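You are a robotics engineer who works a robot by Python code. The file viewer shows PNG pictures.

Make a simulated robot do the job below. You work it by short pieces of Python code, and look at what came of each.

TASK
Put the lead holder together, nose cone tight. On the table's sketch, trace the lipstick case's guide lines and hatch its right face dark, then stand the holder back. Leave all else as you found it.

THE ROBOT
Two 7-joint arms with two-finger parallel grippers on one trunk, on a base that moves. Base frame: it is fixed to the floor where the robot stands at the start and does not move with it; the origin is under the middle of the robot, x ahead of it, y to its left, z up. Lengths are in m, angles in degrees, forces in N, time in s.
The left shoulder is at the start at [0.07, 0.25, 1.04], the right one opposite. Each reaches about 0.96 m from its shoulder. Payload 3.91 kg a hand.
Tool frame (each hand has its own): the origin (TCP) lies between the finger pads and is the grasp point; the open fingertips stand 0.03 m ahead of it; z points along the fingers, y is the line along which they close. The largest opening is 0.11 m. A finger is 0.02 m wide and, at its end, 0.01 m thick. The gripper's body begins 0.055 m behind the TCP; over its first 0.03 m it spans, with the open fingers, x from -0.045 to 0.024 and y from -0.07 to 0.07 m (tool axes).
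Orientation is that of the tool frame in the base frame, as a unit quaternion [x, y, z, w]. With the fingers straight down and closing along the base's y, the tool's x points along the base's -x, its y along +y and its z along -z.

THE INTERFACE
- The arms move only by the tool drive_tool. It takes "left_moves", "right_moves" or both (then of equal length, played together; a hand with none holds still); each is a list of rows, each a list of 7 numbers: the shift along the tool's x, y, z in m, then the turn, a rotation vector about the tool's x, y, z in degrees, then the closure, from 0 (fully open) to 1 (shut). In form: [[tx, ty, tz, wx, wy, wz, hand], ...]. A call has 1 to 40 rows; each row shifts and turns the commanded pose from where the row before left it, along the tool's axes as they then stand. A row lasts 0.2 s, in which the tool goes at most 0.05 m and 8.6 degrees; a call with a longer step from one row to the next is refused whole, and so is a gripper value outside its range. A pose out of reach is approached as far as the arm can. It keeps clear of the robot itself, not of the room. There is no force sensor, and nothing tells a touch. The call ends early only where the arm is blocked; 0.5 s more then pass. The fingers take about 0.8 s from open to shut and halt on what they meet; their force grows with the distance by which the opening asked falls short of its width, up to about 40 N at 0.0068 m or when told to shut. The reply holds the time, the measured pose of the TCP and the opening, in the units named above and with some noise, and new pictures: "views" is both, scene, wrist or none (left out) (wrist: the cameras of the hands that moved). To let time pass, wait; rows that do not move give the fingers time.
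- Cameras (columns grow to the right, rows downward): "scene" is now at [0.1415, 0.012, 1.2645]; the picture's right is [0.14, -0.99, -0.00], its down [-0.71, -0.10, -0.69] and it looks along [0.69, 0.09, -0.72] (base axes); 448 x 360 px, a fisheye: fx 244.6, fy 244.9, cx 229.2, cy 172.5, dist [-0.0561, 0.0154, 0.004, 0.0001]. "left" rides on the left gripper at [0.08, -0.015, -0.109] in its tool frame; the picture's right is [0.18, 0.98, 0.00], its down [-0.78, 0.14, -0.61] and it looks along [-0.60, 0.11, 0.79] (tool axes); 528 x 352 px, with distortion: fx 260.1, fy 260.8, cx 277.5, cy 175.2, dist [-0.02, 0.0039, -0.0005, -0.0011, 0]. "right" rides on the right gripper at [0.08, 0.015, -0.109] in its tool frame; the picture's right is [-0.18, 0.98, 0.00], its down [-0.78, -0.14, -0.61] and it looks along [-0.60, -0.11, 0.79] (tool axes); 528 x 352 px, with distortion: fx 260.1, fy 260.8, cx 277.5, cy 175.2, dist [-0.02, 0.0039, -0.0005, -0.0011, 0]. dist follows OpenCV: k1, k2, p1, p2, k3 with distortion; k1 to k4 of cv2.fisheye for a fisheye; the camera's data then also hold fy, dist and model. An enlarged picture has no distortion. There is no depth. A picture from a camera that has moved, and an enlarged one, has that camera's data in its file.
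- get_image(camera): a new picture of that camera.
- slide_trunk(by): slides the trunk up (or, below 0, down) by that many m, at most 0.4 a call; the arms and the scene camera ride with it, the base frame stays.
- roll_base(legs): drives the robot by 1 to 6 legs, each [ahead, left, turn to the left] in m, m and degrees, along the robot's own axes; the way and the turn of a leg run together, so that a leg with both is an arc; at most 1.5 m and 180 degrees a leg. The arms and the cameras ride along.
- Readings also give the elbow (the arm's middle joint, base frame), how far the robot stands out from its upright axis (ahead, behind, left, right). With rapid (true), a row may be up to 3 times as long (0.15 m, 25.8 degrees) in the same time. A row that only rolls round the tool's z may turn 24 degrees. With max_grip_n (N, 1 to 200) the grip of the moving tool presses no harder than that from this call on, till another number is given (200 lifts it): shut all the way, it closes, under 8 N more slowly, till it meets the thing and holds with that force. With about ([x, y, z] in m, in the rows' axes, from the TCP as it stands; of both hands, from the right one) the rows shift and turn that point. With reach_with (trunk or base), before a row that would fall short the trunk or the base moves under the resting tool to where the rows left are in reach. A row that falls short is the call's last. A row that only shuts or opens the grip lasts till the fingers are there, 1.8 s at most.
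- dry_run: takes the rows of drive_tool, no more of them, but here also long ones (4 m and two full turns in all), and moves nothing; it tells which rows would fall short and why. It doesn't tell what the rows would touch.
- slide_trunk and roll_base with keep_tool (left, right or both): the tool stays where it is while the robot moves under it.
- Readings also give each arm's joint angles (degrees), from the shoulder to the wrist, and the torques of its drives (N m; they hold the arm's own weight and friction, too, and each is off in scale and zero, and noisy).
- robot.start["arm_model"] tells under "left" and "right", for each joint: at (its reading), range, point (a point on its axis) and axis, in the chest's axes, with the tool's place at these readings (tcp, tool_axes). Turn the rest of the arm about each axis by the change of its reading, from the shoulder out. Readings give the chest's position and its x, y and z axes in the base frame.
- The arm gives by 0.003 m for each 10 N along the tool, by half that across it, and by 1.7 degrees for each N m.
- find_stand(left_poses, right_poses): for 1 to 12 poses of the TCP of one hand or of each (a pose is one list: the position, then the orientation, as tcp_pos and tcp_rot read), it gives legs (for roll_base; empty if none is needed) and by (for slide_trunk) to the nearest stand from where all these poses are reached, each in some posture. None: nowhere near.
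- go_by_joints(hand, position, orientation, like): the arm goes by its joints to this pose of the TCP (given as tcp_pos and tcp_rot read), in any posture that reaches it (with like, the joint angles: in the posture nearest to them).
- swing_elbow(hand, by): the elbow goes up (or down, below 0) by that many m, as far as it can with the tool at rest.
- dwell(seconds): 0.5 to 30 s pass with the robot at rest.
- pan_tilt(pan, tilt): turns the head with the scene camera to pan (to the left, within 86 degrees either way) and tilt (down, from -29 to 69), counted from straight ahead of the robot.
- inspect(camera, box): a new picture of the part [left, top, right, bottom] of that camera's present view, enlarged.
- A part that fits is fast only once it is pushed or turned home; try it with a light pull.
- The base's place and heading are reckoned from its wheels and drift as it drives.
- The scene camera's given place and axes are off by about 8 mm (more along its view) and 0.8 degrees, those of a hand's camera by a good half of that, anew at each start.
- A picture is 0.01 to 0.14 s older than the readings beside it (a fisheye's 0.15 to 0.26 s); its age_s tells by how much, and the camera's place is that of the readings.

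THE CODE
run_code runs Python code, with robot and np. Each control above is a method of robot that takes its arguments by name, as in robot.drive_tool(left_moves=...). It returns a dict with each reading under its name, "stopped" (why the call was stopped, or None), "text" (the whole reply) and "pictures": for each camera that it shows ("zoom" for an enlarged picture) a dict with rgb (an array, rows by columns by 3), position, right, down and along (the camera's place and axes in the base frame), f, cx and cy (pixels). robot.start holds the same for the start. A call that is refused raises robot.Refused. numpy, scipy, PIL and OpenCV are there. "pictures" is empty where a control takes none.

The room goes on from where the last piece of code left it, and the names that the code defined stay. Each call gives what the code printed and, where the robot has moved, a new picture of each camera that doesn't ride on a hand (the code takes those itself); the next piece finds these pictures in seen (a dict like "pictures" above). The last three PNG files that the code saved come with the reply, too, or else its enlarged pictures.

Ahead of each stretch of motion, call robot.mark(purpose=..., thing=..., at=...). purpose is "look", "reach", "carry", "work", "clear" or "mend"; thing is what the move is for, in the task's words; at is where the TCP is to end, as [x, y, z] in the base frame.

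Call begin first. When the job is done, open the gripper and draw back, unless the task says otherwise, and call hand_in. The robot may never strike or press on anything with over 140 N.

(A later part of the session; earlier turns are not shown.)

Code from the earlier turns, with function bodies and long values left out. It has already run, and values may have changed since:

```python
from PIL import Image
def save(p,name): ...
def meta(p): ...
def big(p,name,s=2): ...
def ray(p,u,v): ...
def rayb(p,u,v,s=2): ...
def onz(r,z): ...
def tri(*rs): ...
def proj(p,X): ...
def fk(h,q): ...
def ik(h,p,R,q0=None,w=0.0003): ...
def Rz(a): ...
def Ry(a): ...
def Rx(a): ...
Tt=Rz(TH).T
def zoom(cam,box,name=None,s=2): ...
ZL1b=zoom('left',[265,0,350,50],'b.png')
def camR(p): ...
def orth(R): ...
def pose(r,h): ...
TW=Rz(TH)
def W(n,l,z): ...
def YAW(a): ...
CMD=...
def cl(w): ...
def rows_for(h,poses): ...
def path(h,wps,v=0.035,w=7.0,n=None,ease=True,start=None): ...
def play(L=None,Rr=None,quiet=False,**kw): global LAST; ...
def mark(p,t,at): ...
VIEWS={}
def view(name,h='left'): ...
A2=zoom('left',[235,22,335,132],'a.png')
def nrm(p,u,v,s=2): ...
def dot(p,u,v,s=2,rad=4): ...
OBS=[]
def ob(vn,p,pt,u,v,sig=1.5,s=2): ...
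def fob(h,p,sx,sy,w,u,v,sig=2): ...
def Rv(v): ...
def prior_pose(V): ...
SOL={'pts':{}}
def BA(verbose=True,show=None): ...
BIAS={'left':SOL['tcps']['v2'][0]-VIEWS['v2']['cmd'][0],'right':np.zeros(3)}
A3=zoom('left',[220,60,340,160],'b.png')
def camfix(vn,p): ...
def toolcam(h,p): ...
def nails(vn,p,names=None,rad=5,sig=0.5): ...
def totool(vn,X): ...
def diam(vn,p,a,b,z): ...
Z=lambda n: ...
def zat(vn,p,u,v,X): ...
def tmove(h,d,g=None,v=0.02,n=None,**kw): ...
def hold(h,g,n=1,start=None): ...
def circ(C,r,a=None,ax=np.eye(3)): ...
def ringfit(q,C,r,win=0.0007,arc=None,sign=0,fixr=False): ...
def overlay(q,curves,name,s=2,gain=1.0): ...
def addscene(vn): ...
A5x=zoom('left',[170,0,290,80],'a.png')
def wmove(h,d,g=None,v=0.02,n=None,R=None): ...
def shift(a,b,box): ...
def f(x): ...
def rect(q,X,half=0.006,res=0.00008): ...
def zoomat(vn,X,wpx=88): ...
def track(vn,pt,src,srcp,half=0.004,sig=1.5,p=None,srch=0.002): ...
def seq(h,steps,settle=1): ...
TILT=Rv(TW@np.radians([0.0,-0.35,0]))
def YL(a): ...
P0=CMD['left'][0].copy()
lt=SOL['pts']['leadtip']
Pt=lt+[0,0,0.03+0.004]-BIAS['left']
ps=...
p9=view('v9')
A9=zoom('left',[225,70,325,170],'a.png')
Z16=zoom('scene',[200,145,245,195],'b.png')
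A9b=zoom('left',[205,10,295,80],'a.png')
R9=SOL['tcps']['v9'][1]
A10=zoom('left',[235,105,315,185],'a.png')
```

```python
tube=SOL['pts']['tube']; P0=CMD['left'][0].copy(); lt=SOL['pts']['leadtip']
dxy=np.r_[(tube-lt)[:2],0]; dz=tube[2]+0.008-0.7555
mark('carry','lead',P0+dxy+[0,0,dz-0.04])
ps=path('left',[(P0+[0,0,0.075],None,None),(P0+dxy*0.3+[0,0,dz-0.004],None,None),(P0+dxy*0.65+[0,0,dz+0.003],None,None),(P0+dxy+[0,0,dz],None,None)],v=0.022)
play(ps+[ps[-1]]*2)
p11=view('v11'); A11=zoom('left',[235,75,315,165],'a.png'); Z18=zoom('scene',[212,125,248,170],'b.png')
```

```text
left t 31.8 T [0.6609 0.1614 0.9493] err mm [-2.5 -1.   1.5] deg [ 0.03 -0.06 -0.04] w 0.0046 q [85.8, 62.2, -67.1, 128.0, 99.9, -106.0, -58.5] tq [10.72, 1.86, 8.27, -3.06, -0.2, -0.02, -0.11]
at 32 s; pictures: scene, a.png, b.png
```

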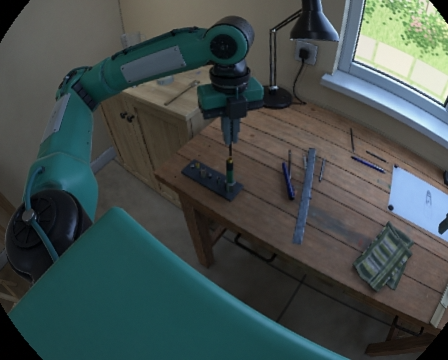

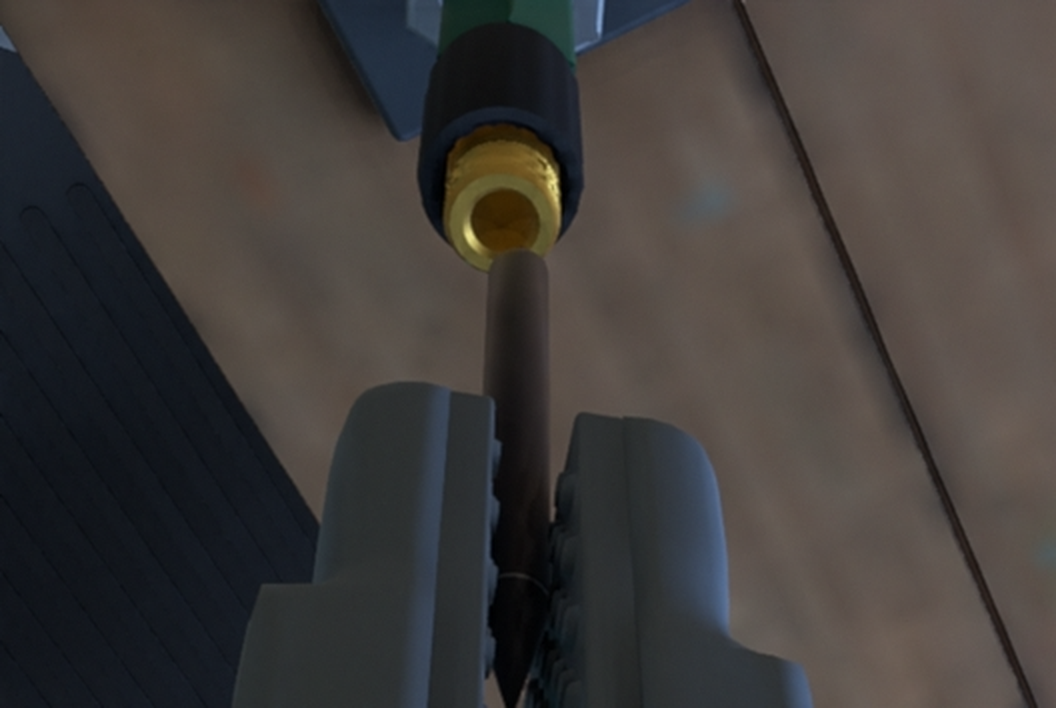

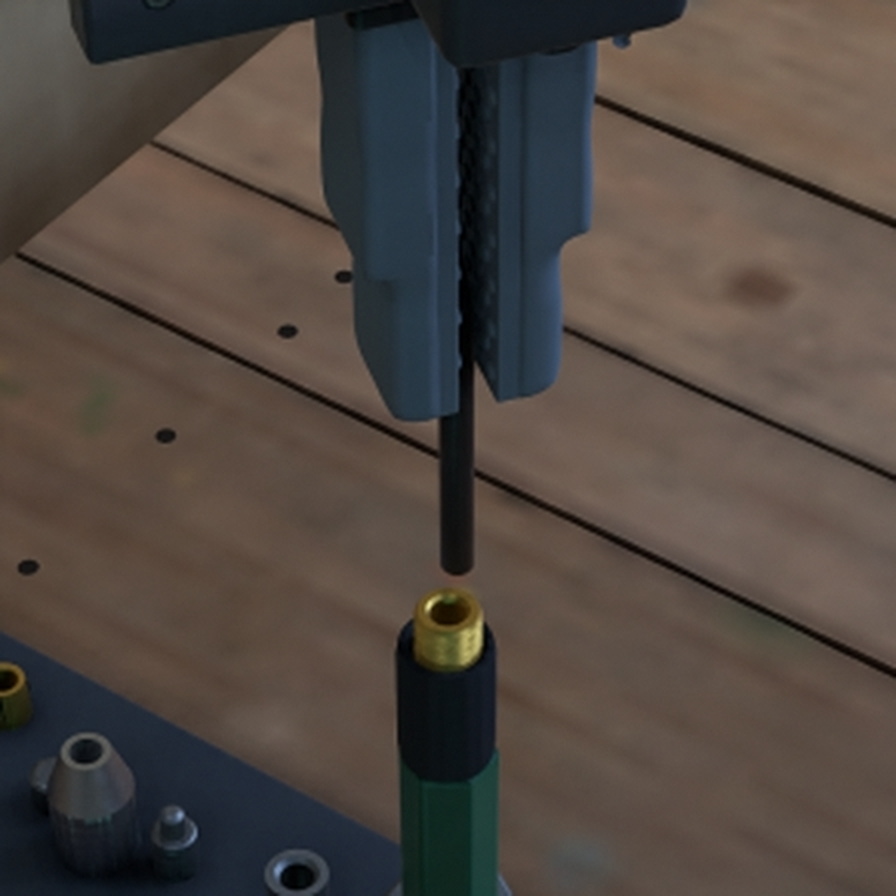

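```python
def rel(vn,pa,sp,ha,sa,hb,sb):
    """world vector from held point (ha,sa) to target (hb,sb); hand pic pa, scene pic sp"""
    VIEWS['tmp']=dict(p=sp,h='scene'); qs=camfix('tmp',sp); qh=camfix(vn,pa)
    a,ea=tri(rayb(qh,*ha),rayb(qs,*sa)); b,eb=tri(rayb(qh,*hb),rayb(qs,*sb))
    print('held',Tt@a,ea,'target',Tt@b,eb,'d mm',(Tt@(b-a)*1000).round(2)); return b-a,a,b
d,a,b=rel('v11',A11,Z18,(518.5,278),(457.5,564.6),(503,222),(449,608))
P,R=prior_pose(VIEWS['v11']); print(R.T@(a-P)*1000,R.T@(b-P)*1000)
qt=toolcam('left',A10); print('tip',onz(rayb(qt,508,534),0.005)*1000)
```

```text
held [0.6621 0.1619 0.8769] [0.0001, 0.0001] target [0.6613 0.1633 0.8666] [0.0003, 0.0003] d mm [ -0.73   1.46 -10.3 ]
[ 0.476   0.0185 72.5946] [ 1.2095 -1.4816 82.888 ]
tip [ 0.4108 -0.0504  5.    ]
at 32 s; pictures: none, as the robot has not moved
```

```python
play(seq('left',[(d+[0,0,0.002],4,None)],2))
p12=view('v12'); A12=zoom('left',[235,75,315,165],'a.png'); Z19=zoom('scene',[212,125,248,170],'b.png')
s1=shift(A11,A12,(440,150,565,245)); s2=shift(Z18,Z19,(350,280,570,440)); s3=shift(Z18,Z19,(390,630,510,800)); print(s1,s2,s3)
d,a,b=rel('v12',A12,Z19,(518.5,278),np.array([457.5,564.6])+s2[0],np.array([503,222])+s1[0],np.array([449,608])+s3[0])
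```

```text
left t 33.2 T [0.6621 0.1633 0.9408] err mm [-0.7 -0.6  1.3] deg [ 0.03 -0.06  0.1 ] w 0.0046 q [84.7, 62.9, -67.4, 128.6, 98.8, -105.1, -59.0] tq [10.49, 2.1, 8.26, -2.12, -0.1, -0.02, -0.11]
(array([21.883 , 54.0325], dtype=float32), 0.763) (array([-11.7299,  41.476 ], dtype=float32), 0.877) (array([0.9553, 0.2223], dtype=float32), 0.995)
held [0.6617 0.1636 0.8667] [0.0002, 0.0002] target [0.6622 0.1632 0.866 ] [0.0001, 0.0001] d mm [ 0.52 -0.4  -0.71]
at 33 s; pictures: scene, a.png, b.png
```

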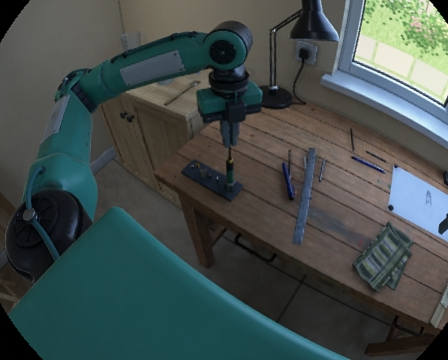

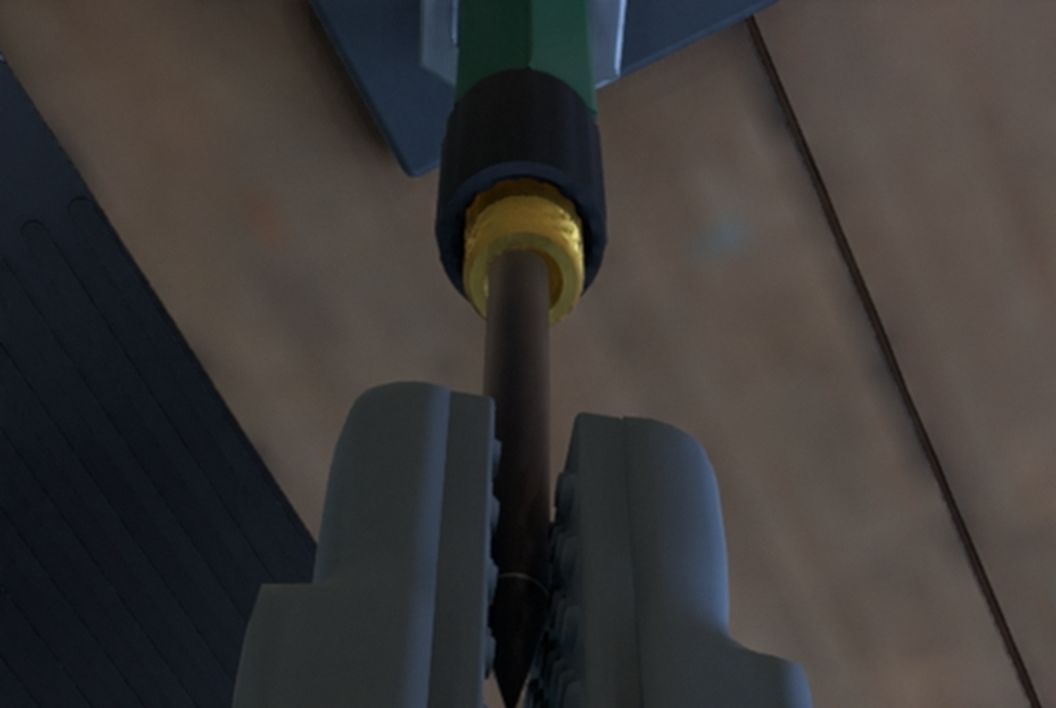

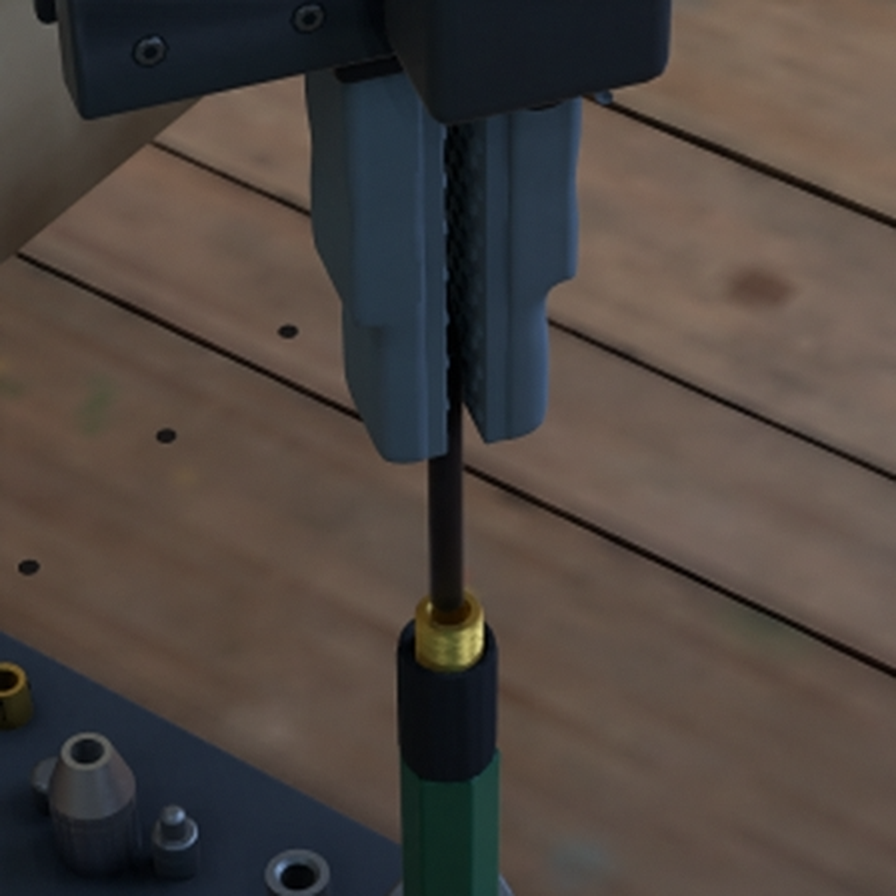

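```python
mark('work','lead into the barrel',CMD['left'][0]+[0,0,-0.034])
play(seq('left',[(TW@np.array([0.00042,-0.00034,0]),1,None),([0,0,-0.006],4,None)],2))
p13=view('v13'); A13=zoom('left',[235,75,315,165],'a.png'); Z20=zoom('scene',[212,125,248,170],'b.png')
print(shift(A12,A13,(470,540,580,700)),shift(Z19,Z20,(340,320,560,480)),shift(Z19,Z20,(390,630,510,800)))
```

```text
left t 34.7 T [0.6608 0.1621 0.9347] err mm [-2.4 -1.4  1.2] deg [ 0.01 -0.22  0.1 ] w 0.0046 q [84.1, 62.9, -67.7, 128.7, 98.0, -104.7, -59.0] tq [10.87, 1.71, 8.12, -2.48, -0.14, -0.05, -0.04]
(array([-0.0293,  0.114 ], dtype=float32), 0.998) (array([ 3.3746, 24.0866], dtype=float32), 0.867) (array([ 0.5673, -2.5536], dtype=float32), 0.993)
at 35 s; pictures: scene, a.png, b.png
```

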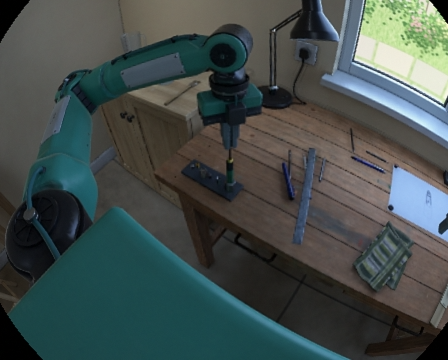

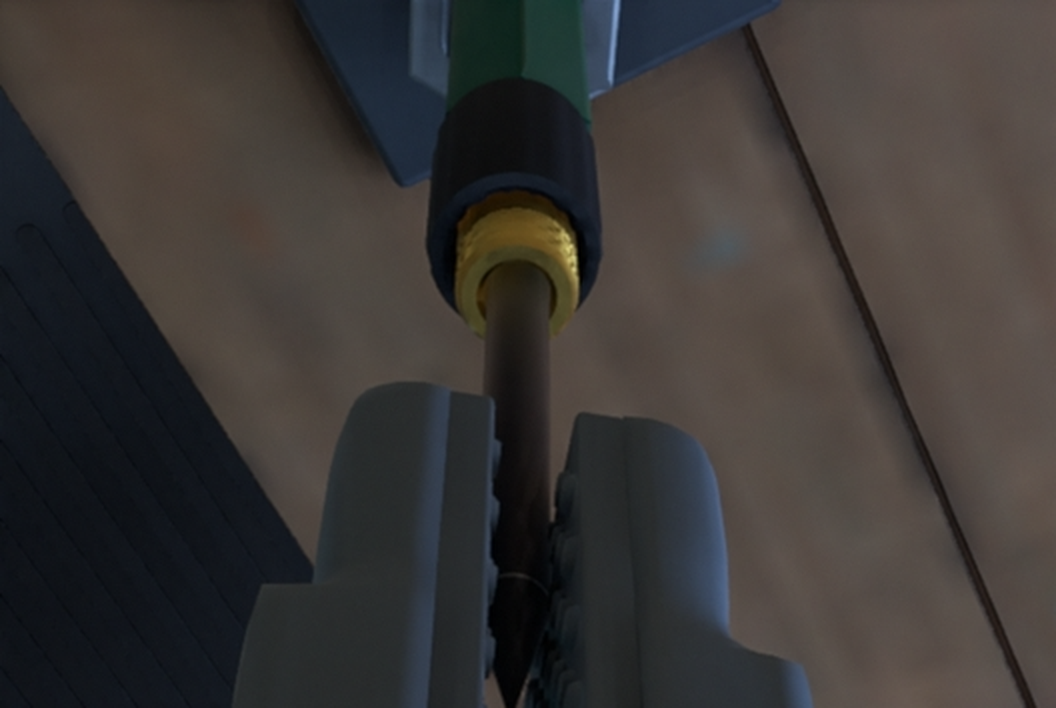

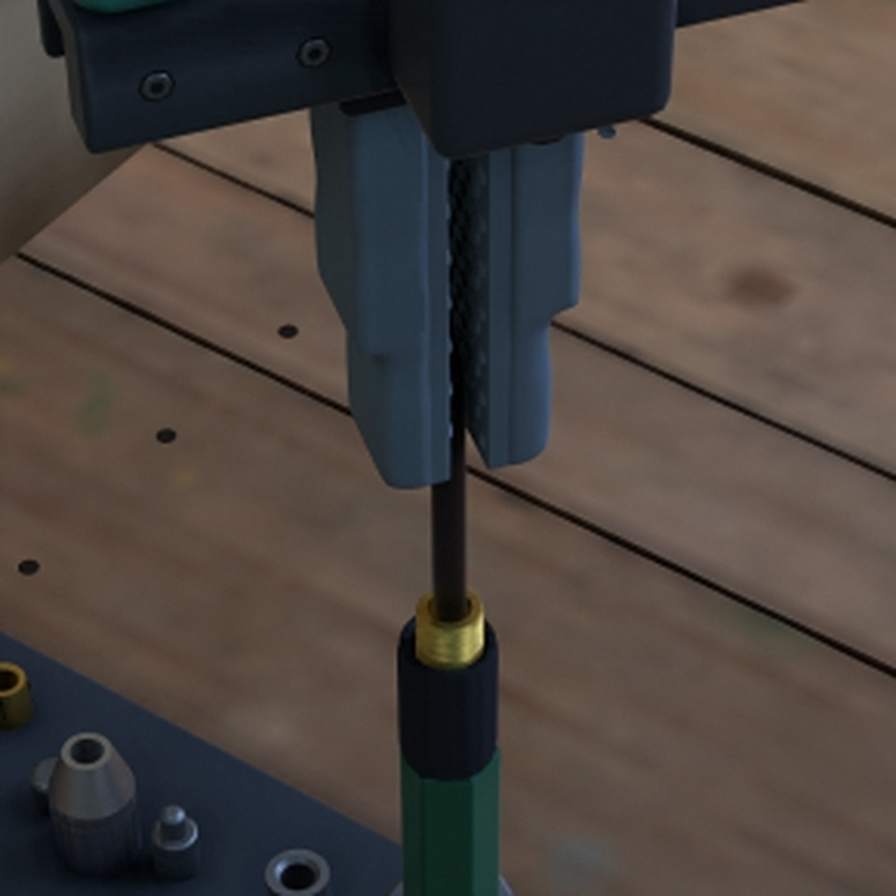

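```python
q=camfix('v1',ZL1b); tube=SOL['pts']['tube']
C,r_,ok=ringfit(q,onz(rayb(q,503,84),tube[2]),0.0036,win=0.0003); print(Tt@C,r_,ok)
ax=(SOL['pts']['tubeb']-tube); ax/=np.linalg.norm(ax)
overlay(q,[circ(C+np.array([0,0,-1])*D,0.003) for D in(0.0006,0.02,0.03,0.04)],'a.png',s=4,gain=2.2)
Image.open('a.png').crop((760,0,1260,440)).resize((1000,880)).save('a.png')
```

```text
[0.6614 0.163  0.8667] 0.00368031450639219 1.0
at 35 s; pictures: a.png
```

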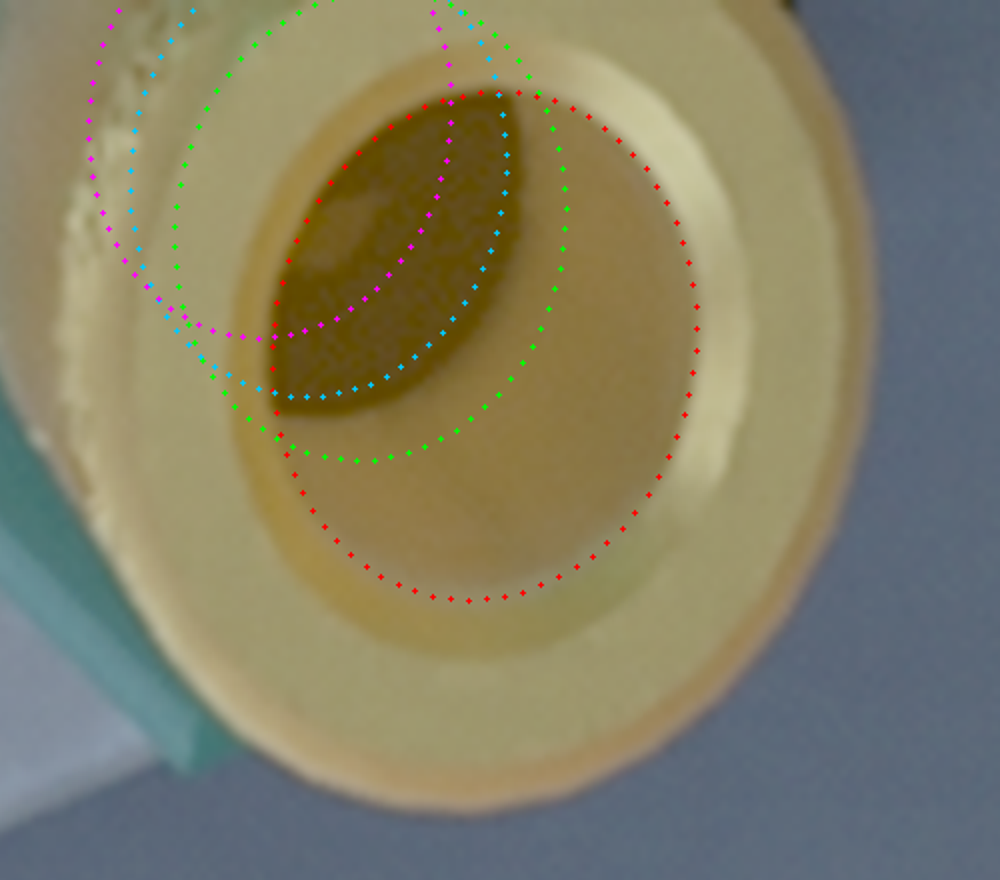

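```python
play(seq('left',[(TW@np.array([-0.0003,-0.0003,-0.020]),6,None),([0,0,-0.005],3,None)],2),max_grip_n=8)
p14=view('v14'); A14=zoom('left',[235,85,315,175],'a.png'); Z21=zoom('scene',[212,125,248,170],'b.png')
print(shift(A13,A14,(470,540,580,700)),shift(Z20,Z21,(390,680,510,800)))
```

```text
left t 37.0 T [0.661  0.1632 0.9119] err mm [-1.8 -0.1  3.4] deg [-0.11  0.12 -0.04] w 0.0047 q [81.4, 63.4, -68.9, 129.3, 95.0, -102.5, -59.6] tq [9.85, 1.79, 6.98, -2.05, -0.23, -0.13, -0.05]
(array([ -0.3895, -79.0146], dtype=float32), 0.933) (array([0.2802, 0.3284], dtype=float32), 0.997)
at 37 s; pictures: scene, a.png, b.png
```

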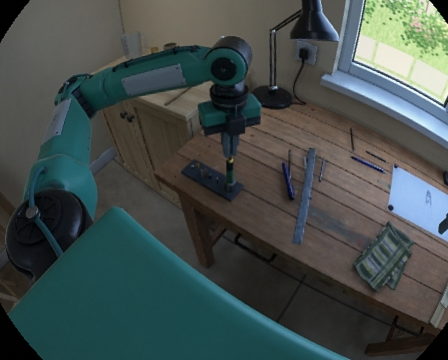

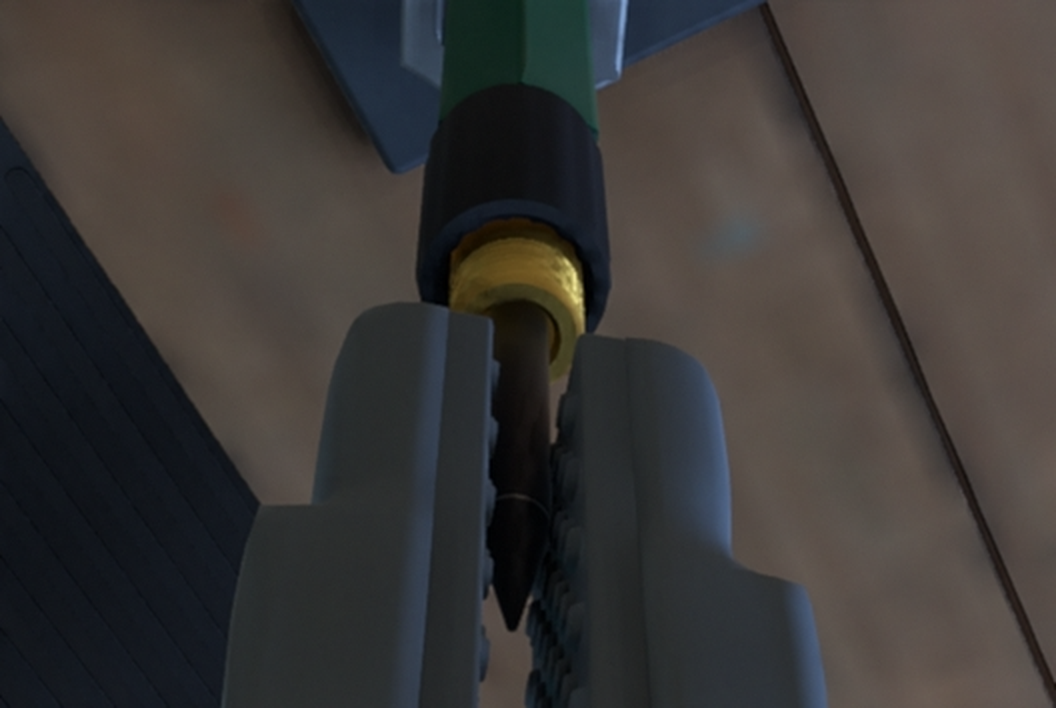

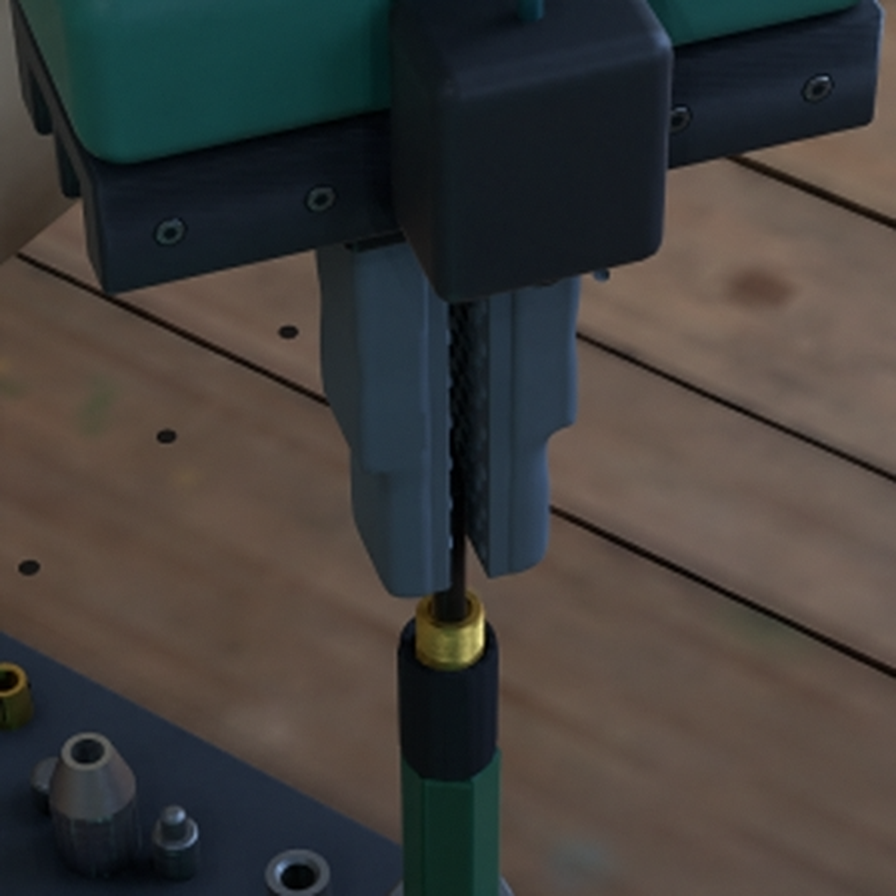

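```python
P0=CMD['left'][0].copy(); co=SOL['pts']['collet']
mark('clear','lead',P0+[0,0,0.035])
play(seq('left',[([0,0,0.001],1,1.0),([0,0,0],1,cl(0.016))],1),quiet=True)
Rt=Rv(TW@np.radians([0,-0.15,0]))@YAW(145); BIAS['left']=TW@np.array([-0.0024,0.0,0.0015])
Pt=co+[0,0,0.03+0.008]-Rt@np.array([0.0015,0,0])-BIAS['left']
mark('reach','collet',co+[0,0,0.022])
mix=lambda a,b,t,z:np.r_[(a*(1-t)+b*t)[:2],z]
ps=path('left',[(P0+[0,0,0.036],None,None),(mix(P0,Pt,0.25,P0[2]+0.042),YL(75),None),(mix(P0,Pt,0.7,0.905),YL(115),None),(mix(P0,Pt,1,0.85),Rt,None),(Pt,Rt,None)],v=0.028,w=9.0)
print(len(ps),np.abs(np.array(rows_for('left',ps))[:,3:6]).max())
ps=path('left',[(P0+[0,0,0.036],None,None),(mix(P0,Pt,0.25,P0[2]+0.042),YL(75),None),(mix(P0,Pt,0.7,0.905),YL(115),None),(mix(P0,Pt,1,0.85),Rt,None),(Pt,Rt,None)],v=0.028,w=8.0)
play(ps+[ps[-1]])
p15=view('v15'); A15=zoom('left',[215,80,335,170],'a.png'); big(p15,'b.png'); Z22=zoom('scene',[170,125,248,203],'c.png')
```

```text
17 8.000286014082803
left t 41.9 T [0.6731 0.2817 0.8036] err mm [-1.6  0.6  0.7] deg [-0.21  0.29  0.02] w 0.0158 q [71.9, 78.8, -77.5, 122.7, 84.2, -87.4, 8.5] tq [8.29, 5.21, 8.93, 0.3, -0.13, -0.08, -0.07]
at 42 s; pictures: scene, a.png, b.png, c.png
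```

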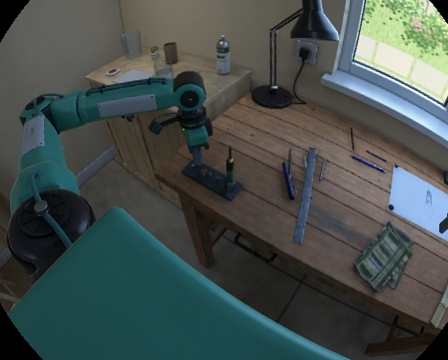

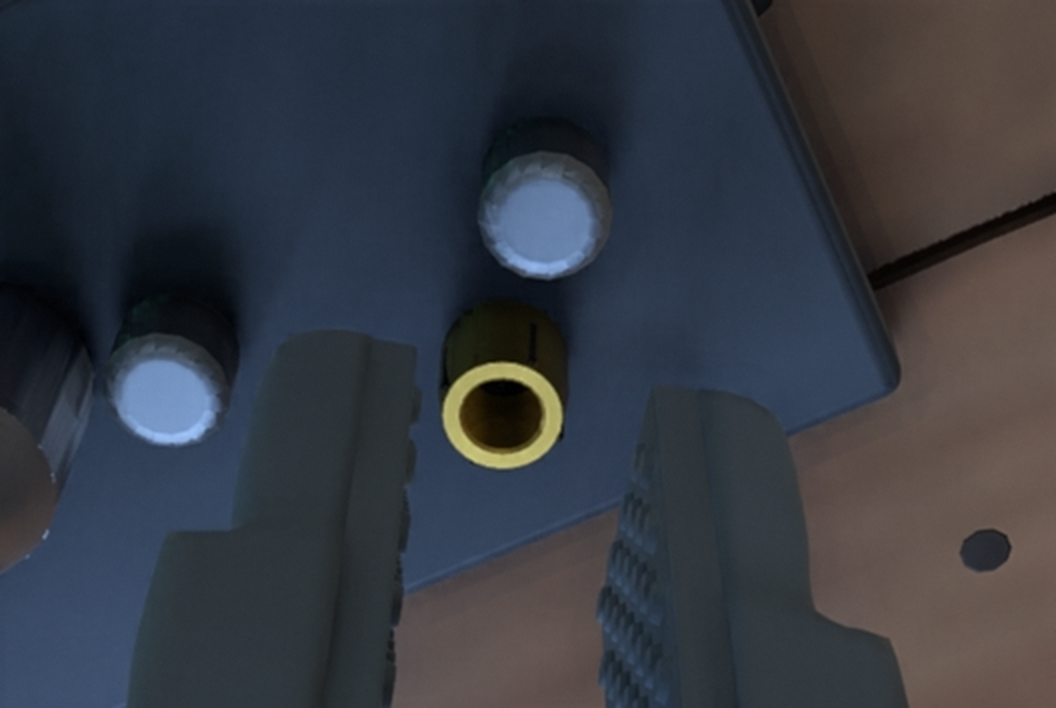

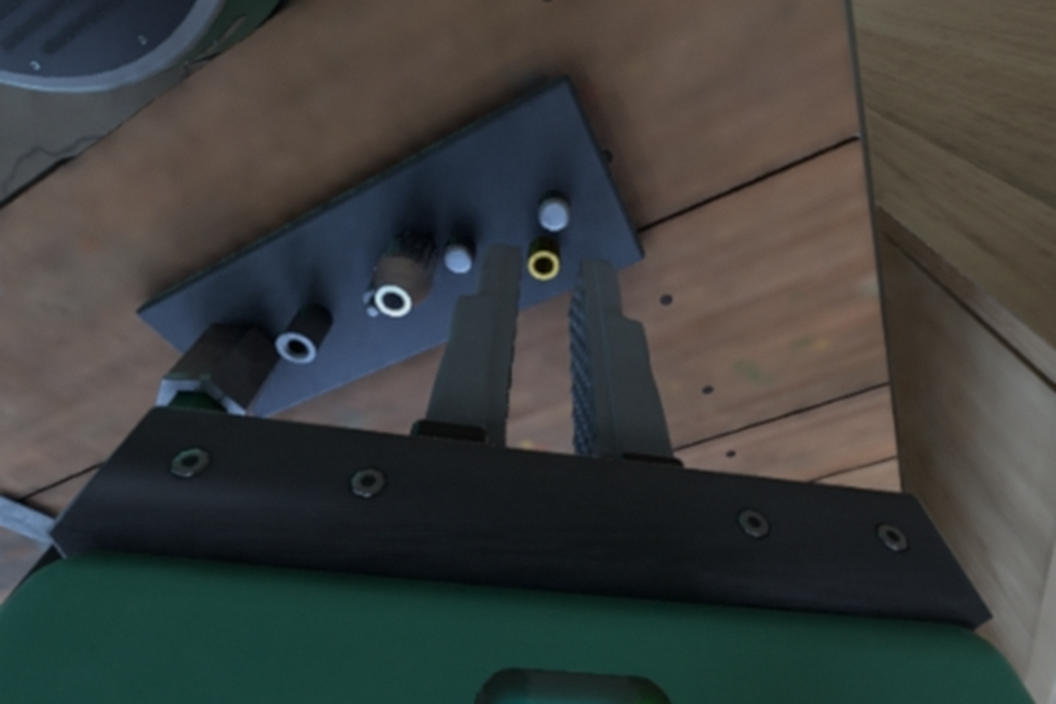

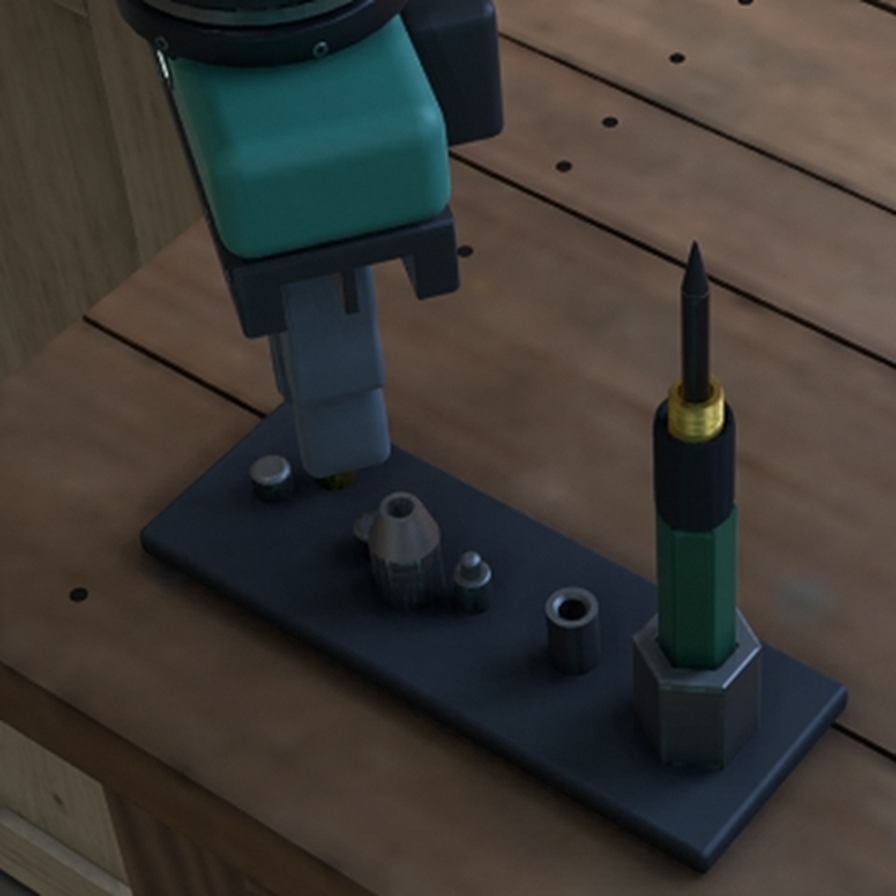

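```python
for n,uv in dict(collet=(502,415),post3=(544,219),post2=(167,396)).items(): ob('v15',A15,n,*uv)
ob('v15',A15,'N1',985,550,1); nails('v15',p15,names=['N2','N3'])
A15b=zoom('left',[130,120,220,190]); track('v15','cone','v2',A2,p=A15b,half=0.005)
ob('v15',p15,'cup',296,347,1.2)
BA(show=['collet','post2','post3','cone'])
for n in('collet','post2','post3','cone'): print(n,totool('v15',SOL['pts'][n])*1000)
q=camfix('v15',A15); co=SOL['pts']['collet']
C,r_,ok=ringfit(q,co,0.00475,win=0.0004); print(Tt@C,r_,ok)
overlay(q,[circ(C,r_),circ(np.r_[C[:2],0.7555],0.0054),circ(np.r_[SOL['pts']['post3'][:2],0.7555],0.0054),circ(np.r_[SOL['pts']['post2'][:2],0.7555],0.0054)],'a.png',gain=2)
```

```text
v15 [('N2', np.float64(0.1), np.float64(0.5)), ('N3', np.float64(0.1), np.float64(0.5))]
v15 cone 0.96 [ 0.19 -0.53  0.  ] True
cost 36.8 n 233
left [-1.06  2.87  4.78] [-0.22 -0.27 -0.06] sd [0.36 0.26 0.53] [0.07 0.1  0.11]
right [-0. -0. -0.] [ 0. -0.  0.] sd [4. 4. 4.] [0.46 0.46 0.46]
scene [-2.61  1.3   8.47] [-0.68 -0.99 -0.79] sd [1.22 1.36 1.78] [0.11 0.11 0.12]
ex [ 0.749  -0.0001  0.0008 -0.      0.0003  0.    ] [0.0008 0.0001 0.0001 0.0003 0.0005 0.001 ]
v1 dv [ 0.2 -0.4  0.1] [ 0.03 -0.05  0.08] vs cmd [-1.3  0.4  0.9] [0.1  0.03 0.06]
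v2 dv [-0.2  0.1  0.3] [ 0.01 -0.02 -0.06] vs cmd [-2.4  0.   1.7] [-0.01 -0.09  0.24]
v3 dv [-0.4 -0.2  0.8] [ 0.    0.04 -0.04] vs cmd [-1.8 -1.2  1.1] [-0.02  0.12  0.21]
v4 dv [-0.1 -0.7  0. ] [-0.01  0.03  0.01] vs cmd [-2.1  0.   2.2] [-0.03  0.18  0.23]
v5 dv [ 0.1 -0.  -0.2] [-0.04 -0.01  0.02] vs cmd [-2.   0.1  2.3] [-0.05  0.44 -0.09]
v6 dv [-0.1  1.3  0.2] [ 0.02 -0.03 -0.  ] vs cmd [-2.1 -0.5  3.1] [-0.1   0.47 -0.13]
v9 dv [ 0.3  0.  -0.4] [ 0.02  0.   -0.02] vs cmd [-2.4  0.6  1.3] [0.11 0.   0.03]
v15 dv [ 0.2  0.  -0.6] [-0.02  0.    0.  ] vs cmd [-1.5  1.1  0.5] [-0.24  0.23  0.1 ]
collet [0.671  0.2819 0.7667]
cone [0.6544 0.2437 0.7852]
post2 [0.6594 0.2584 0.7649]
post3 [0.6588 0.2912 0.7642]
big []
f [ 0.3 -0.2  0.7  0.9  0.3 -0.1 -0.9  0.5  0.1  0.3  0.3  0.   0.3 -1.9
 -0.4  0.6  0.  -0.4]
collet [ 1.7128 -1.268  36.7669]
post2 [ -2.1853 -27.1819  38.6552]
post3 [17.0774 -0.6289 39.1986]
cone [ -6.5366 -42.153   18.4371]
[0.6711 0.2819 0.7667] 0.004647301827093703 1.0
at 42 s; pictures: a.png
```

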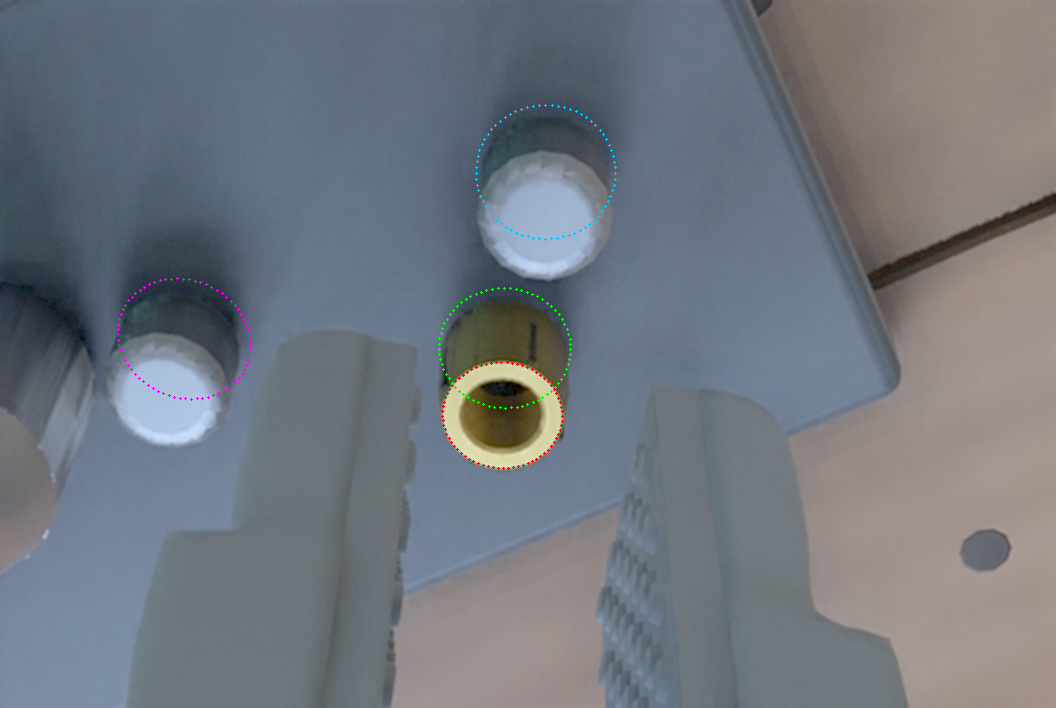

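```python
R_=SOL['tcps']['v15'][1]
play(seq('left',[(R_@np.array([0.0003,-0.0012,0.005]),2,None),(R_@np.array([0,0,0.0092]),3,None)],1))
play(hold('left',1.0),max_grip_n=14)
p16=view('v16'); A16=zoom('left',[235,95,315,165],'a.png')
```

```text
left t 43.4 T [0.6718 0.2809 0.7891] err mm [-2.   0.7  0.4] deg [-0.11  0.16  0.02] w 0.0158 q [70.4, 78.6, -78.2, 122.7, 82.8, -85.7, 8.7] tq [8.22, 5.8, 8.83, 1.03, -0.17, -0.06, -0.04]
left t 44.5 T [0.6716 0.281  0.7899] err mm [-2.1  0.8  1.2] deg [ 0.    0.15 -0.14] w 0.0088 q [70.4, 78.7, -78.2, 122.7, 82.7, -85.7, 8.6] tq [7.99, 5.81, 8.84, 0.56, -0.06, -0.04, -0.06]
at 45 s; pictures: scene, a.png
```

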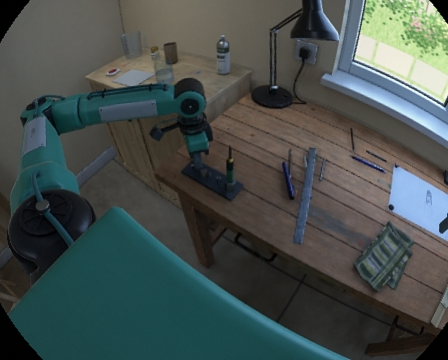

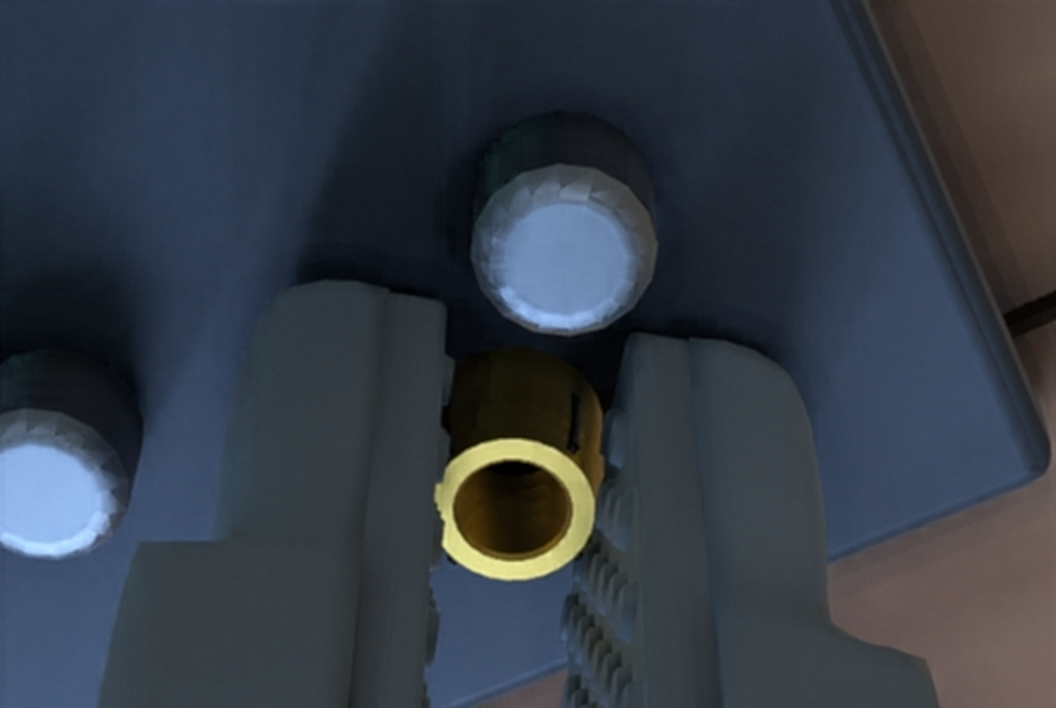

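```python
qt=toolcam('left',A16); C,r_,ok=ringfit(qt,onz(rayb(qt,517,509),0.0226),0.00465,win=0.0004); print(C*1000,r_,ok); HC=C.copy()
VIEWS['s15']=dict(p=Z22,h='scene'); tube=SOL['pts']['tube']
tipw=zat('s15',Z22,695,241,tube); print('tip',Tt@tipw)
tipw=np.r_[tube[:2],0.9068]
BIAS['left']=TW@np.array([-0.002,-0.0004,0.0016])
Rt=YL(45); Pt=tipw+[0,0,0.003]-Rt@(HC+[0,0,0.010])-BIAS['left']; P0=CMD['left'][0].copy()
mark('carry','collet',Pt+[0,0,-0.043])
ps=path('left',[(P0+[0,0,0.035],None,None),(mix(P0,Pt,0.1,0.87),YL(125),None),(mix(P0,Pt,0.45,0.94),YL(85),None),(mix(P0,Pt,0.85,Pt[2]+0.008),YL(55),None),(Pt,Rt,None)],v=0.028,w=8.0)
play(ps+[ps[-1]]*2)
p17=view('v17'); A17=zoom('left',[235,95,315,165],'a.png'); Z23=zoom('scene',[212,120,248,165],'b.png')
```

```text
[ 1.618  -0.0534 22.6   ] 0.00462721920004811 0.86
tip [0.6613 0.1629 0.9066]
left t 48.7 T [0.66   0.1623 0.9426] err mm [-1.9  0.1  1.8] deg [0.22 0.22 0.12] w 0.0087 q [86.7, 62.7, -68.9, 128.3, 100.0, -105.1, -68.5] tq [10.52, 1.57, 8.13, -2.71, -0.13, -0.02, -0.03]
at 49 s; pictures: scene, a.png, b.png
```

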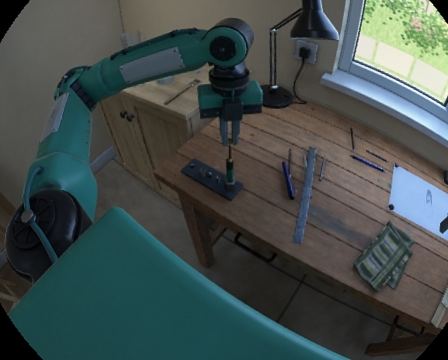

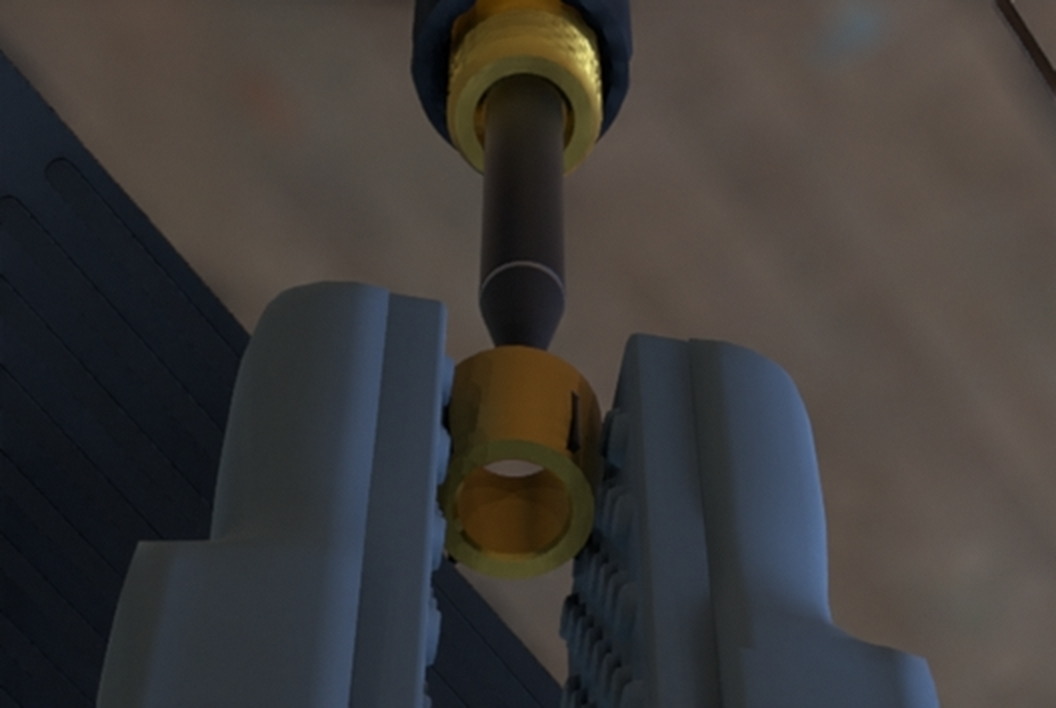

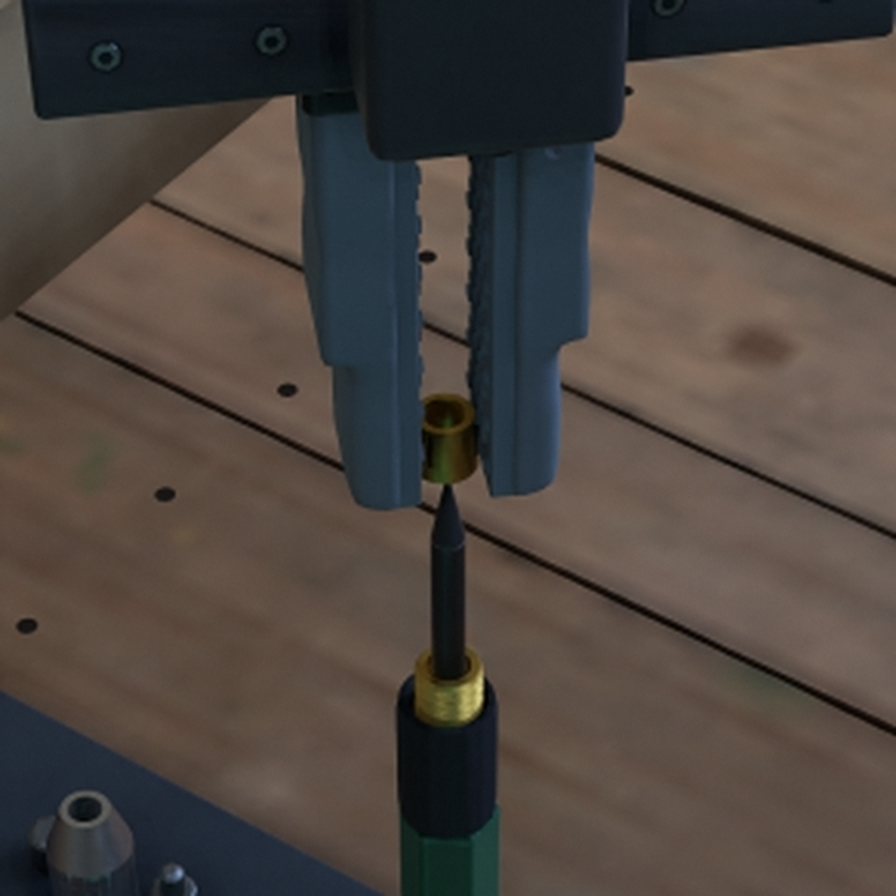

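```python
d,a,b=rel('v17',A17,Z23,(517,509),(448,414),(522.5,300),(448,536.5))
d2,a2,b2=rel('v17',A17,Z23,(517,509),(448,414),(524.5,119),(449,666))
P,R=prior_pose(VIEWS['v17']); print(R.T@(a-P)*1000,R.T@(b-P)*1000,R.T@(b2-P)*1000)
```

```text
held [0.6614 0.163  0.9197] [0.0001, 0.0001] target [0.6615 0.1631 0.8945] [0.0001, 0.0001] d mm [  0.15   0.07 -25.22]
held [0.6614 0.163  0.9197] [0.0001, 0.0001] target [0.6615 0.163  0.866 ] [0.0, 0.0] d mm [  0.09  -0.05 -53.77]
[ 1.3979  0.3018 23.1712] [ 1.4921  0.3357 48.3893] [ 1.2947  0.353  76.9449]
at 49 s; pictures: none, as the robot has not moved
```

```python
mark('work','collet over the lead',CMD['left'][0]+[0,0,-0.044])
play(seq('left',[(np.r_[d[:2],-0.040],10,None),([0,0,-0.0052],3,None)],2))
p18=view('v18'); A18=zoom('left',[235,95,315,165],'a.png'); Z24=zoom('scene',[212,135,248,180],'b.png')
```

```text
left t 51.8 T [0.66   0.1622 0.8992] err mm [-2.  -0.1  3.6] deg [0.12 0.16 0.26] w 0.0087 q [81.8, 63.8, -71.1, 129.6, 94.2, -101.0, -69.4] tq [9.65, 1.76, 7.14, -1.81, -0.17, -0.11, -0.07]
at 52 s; pictures: scene, a.png, b.png
```

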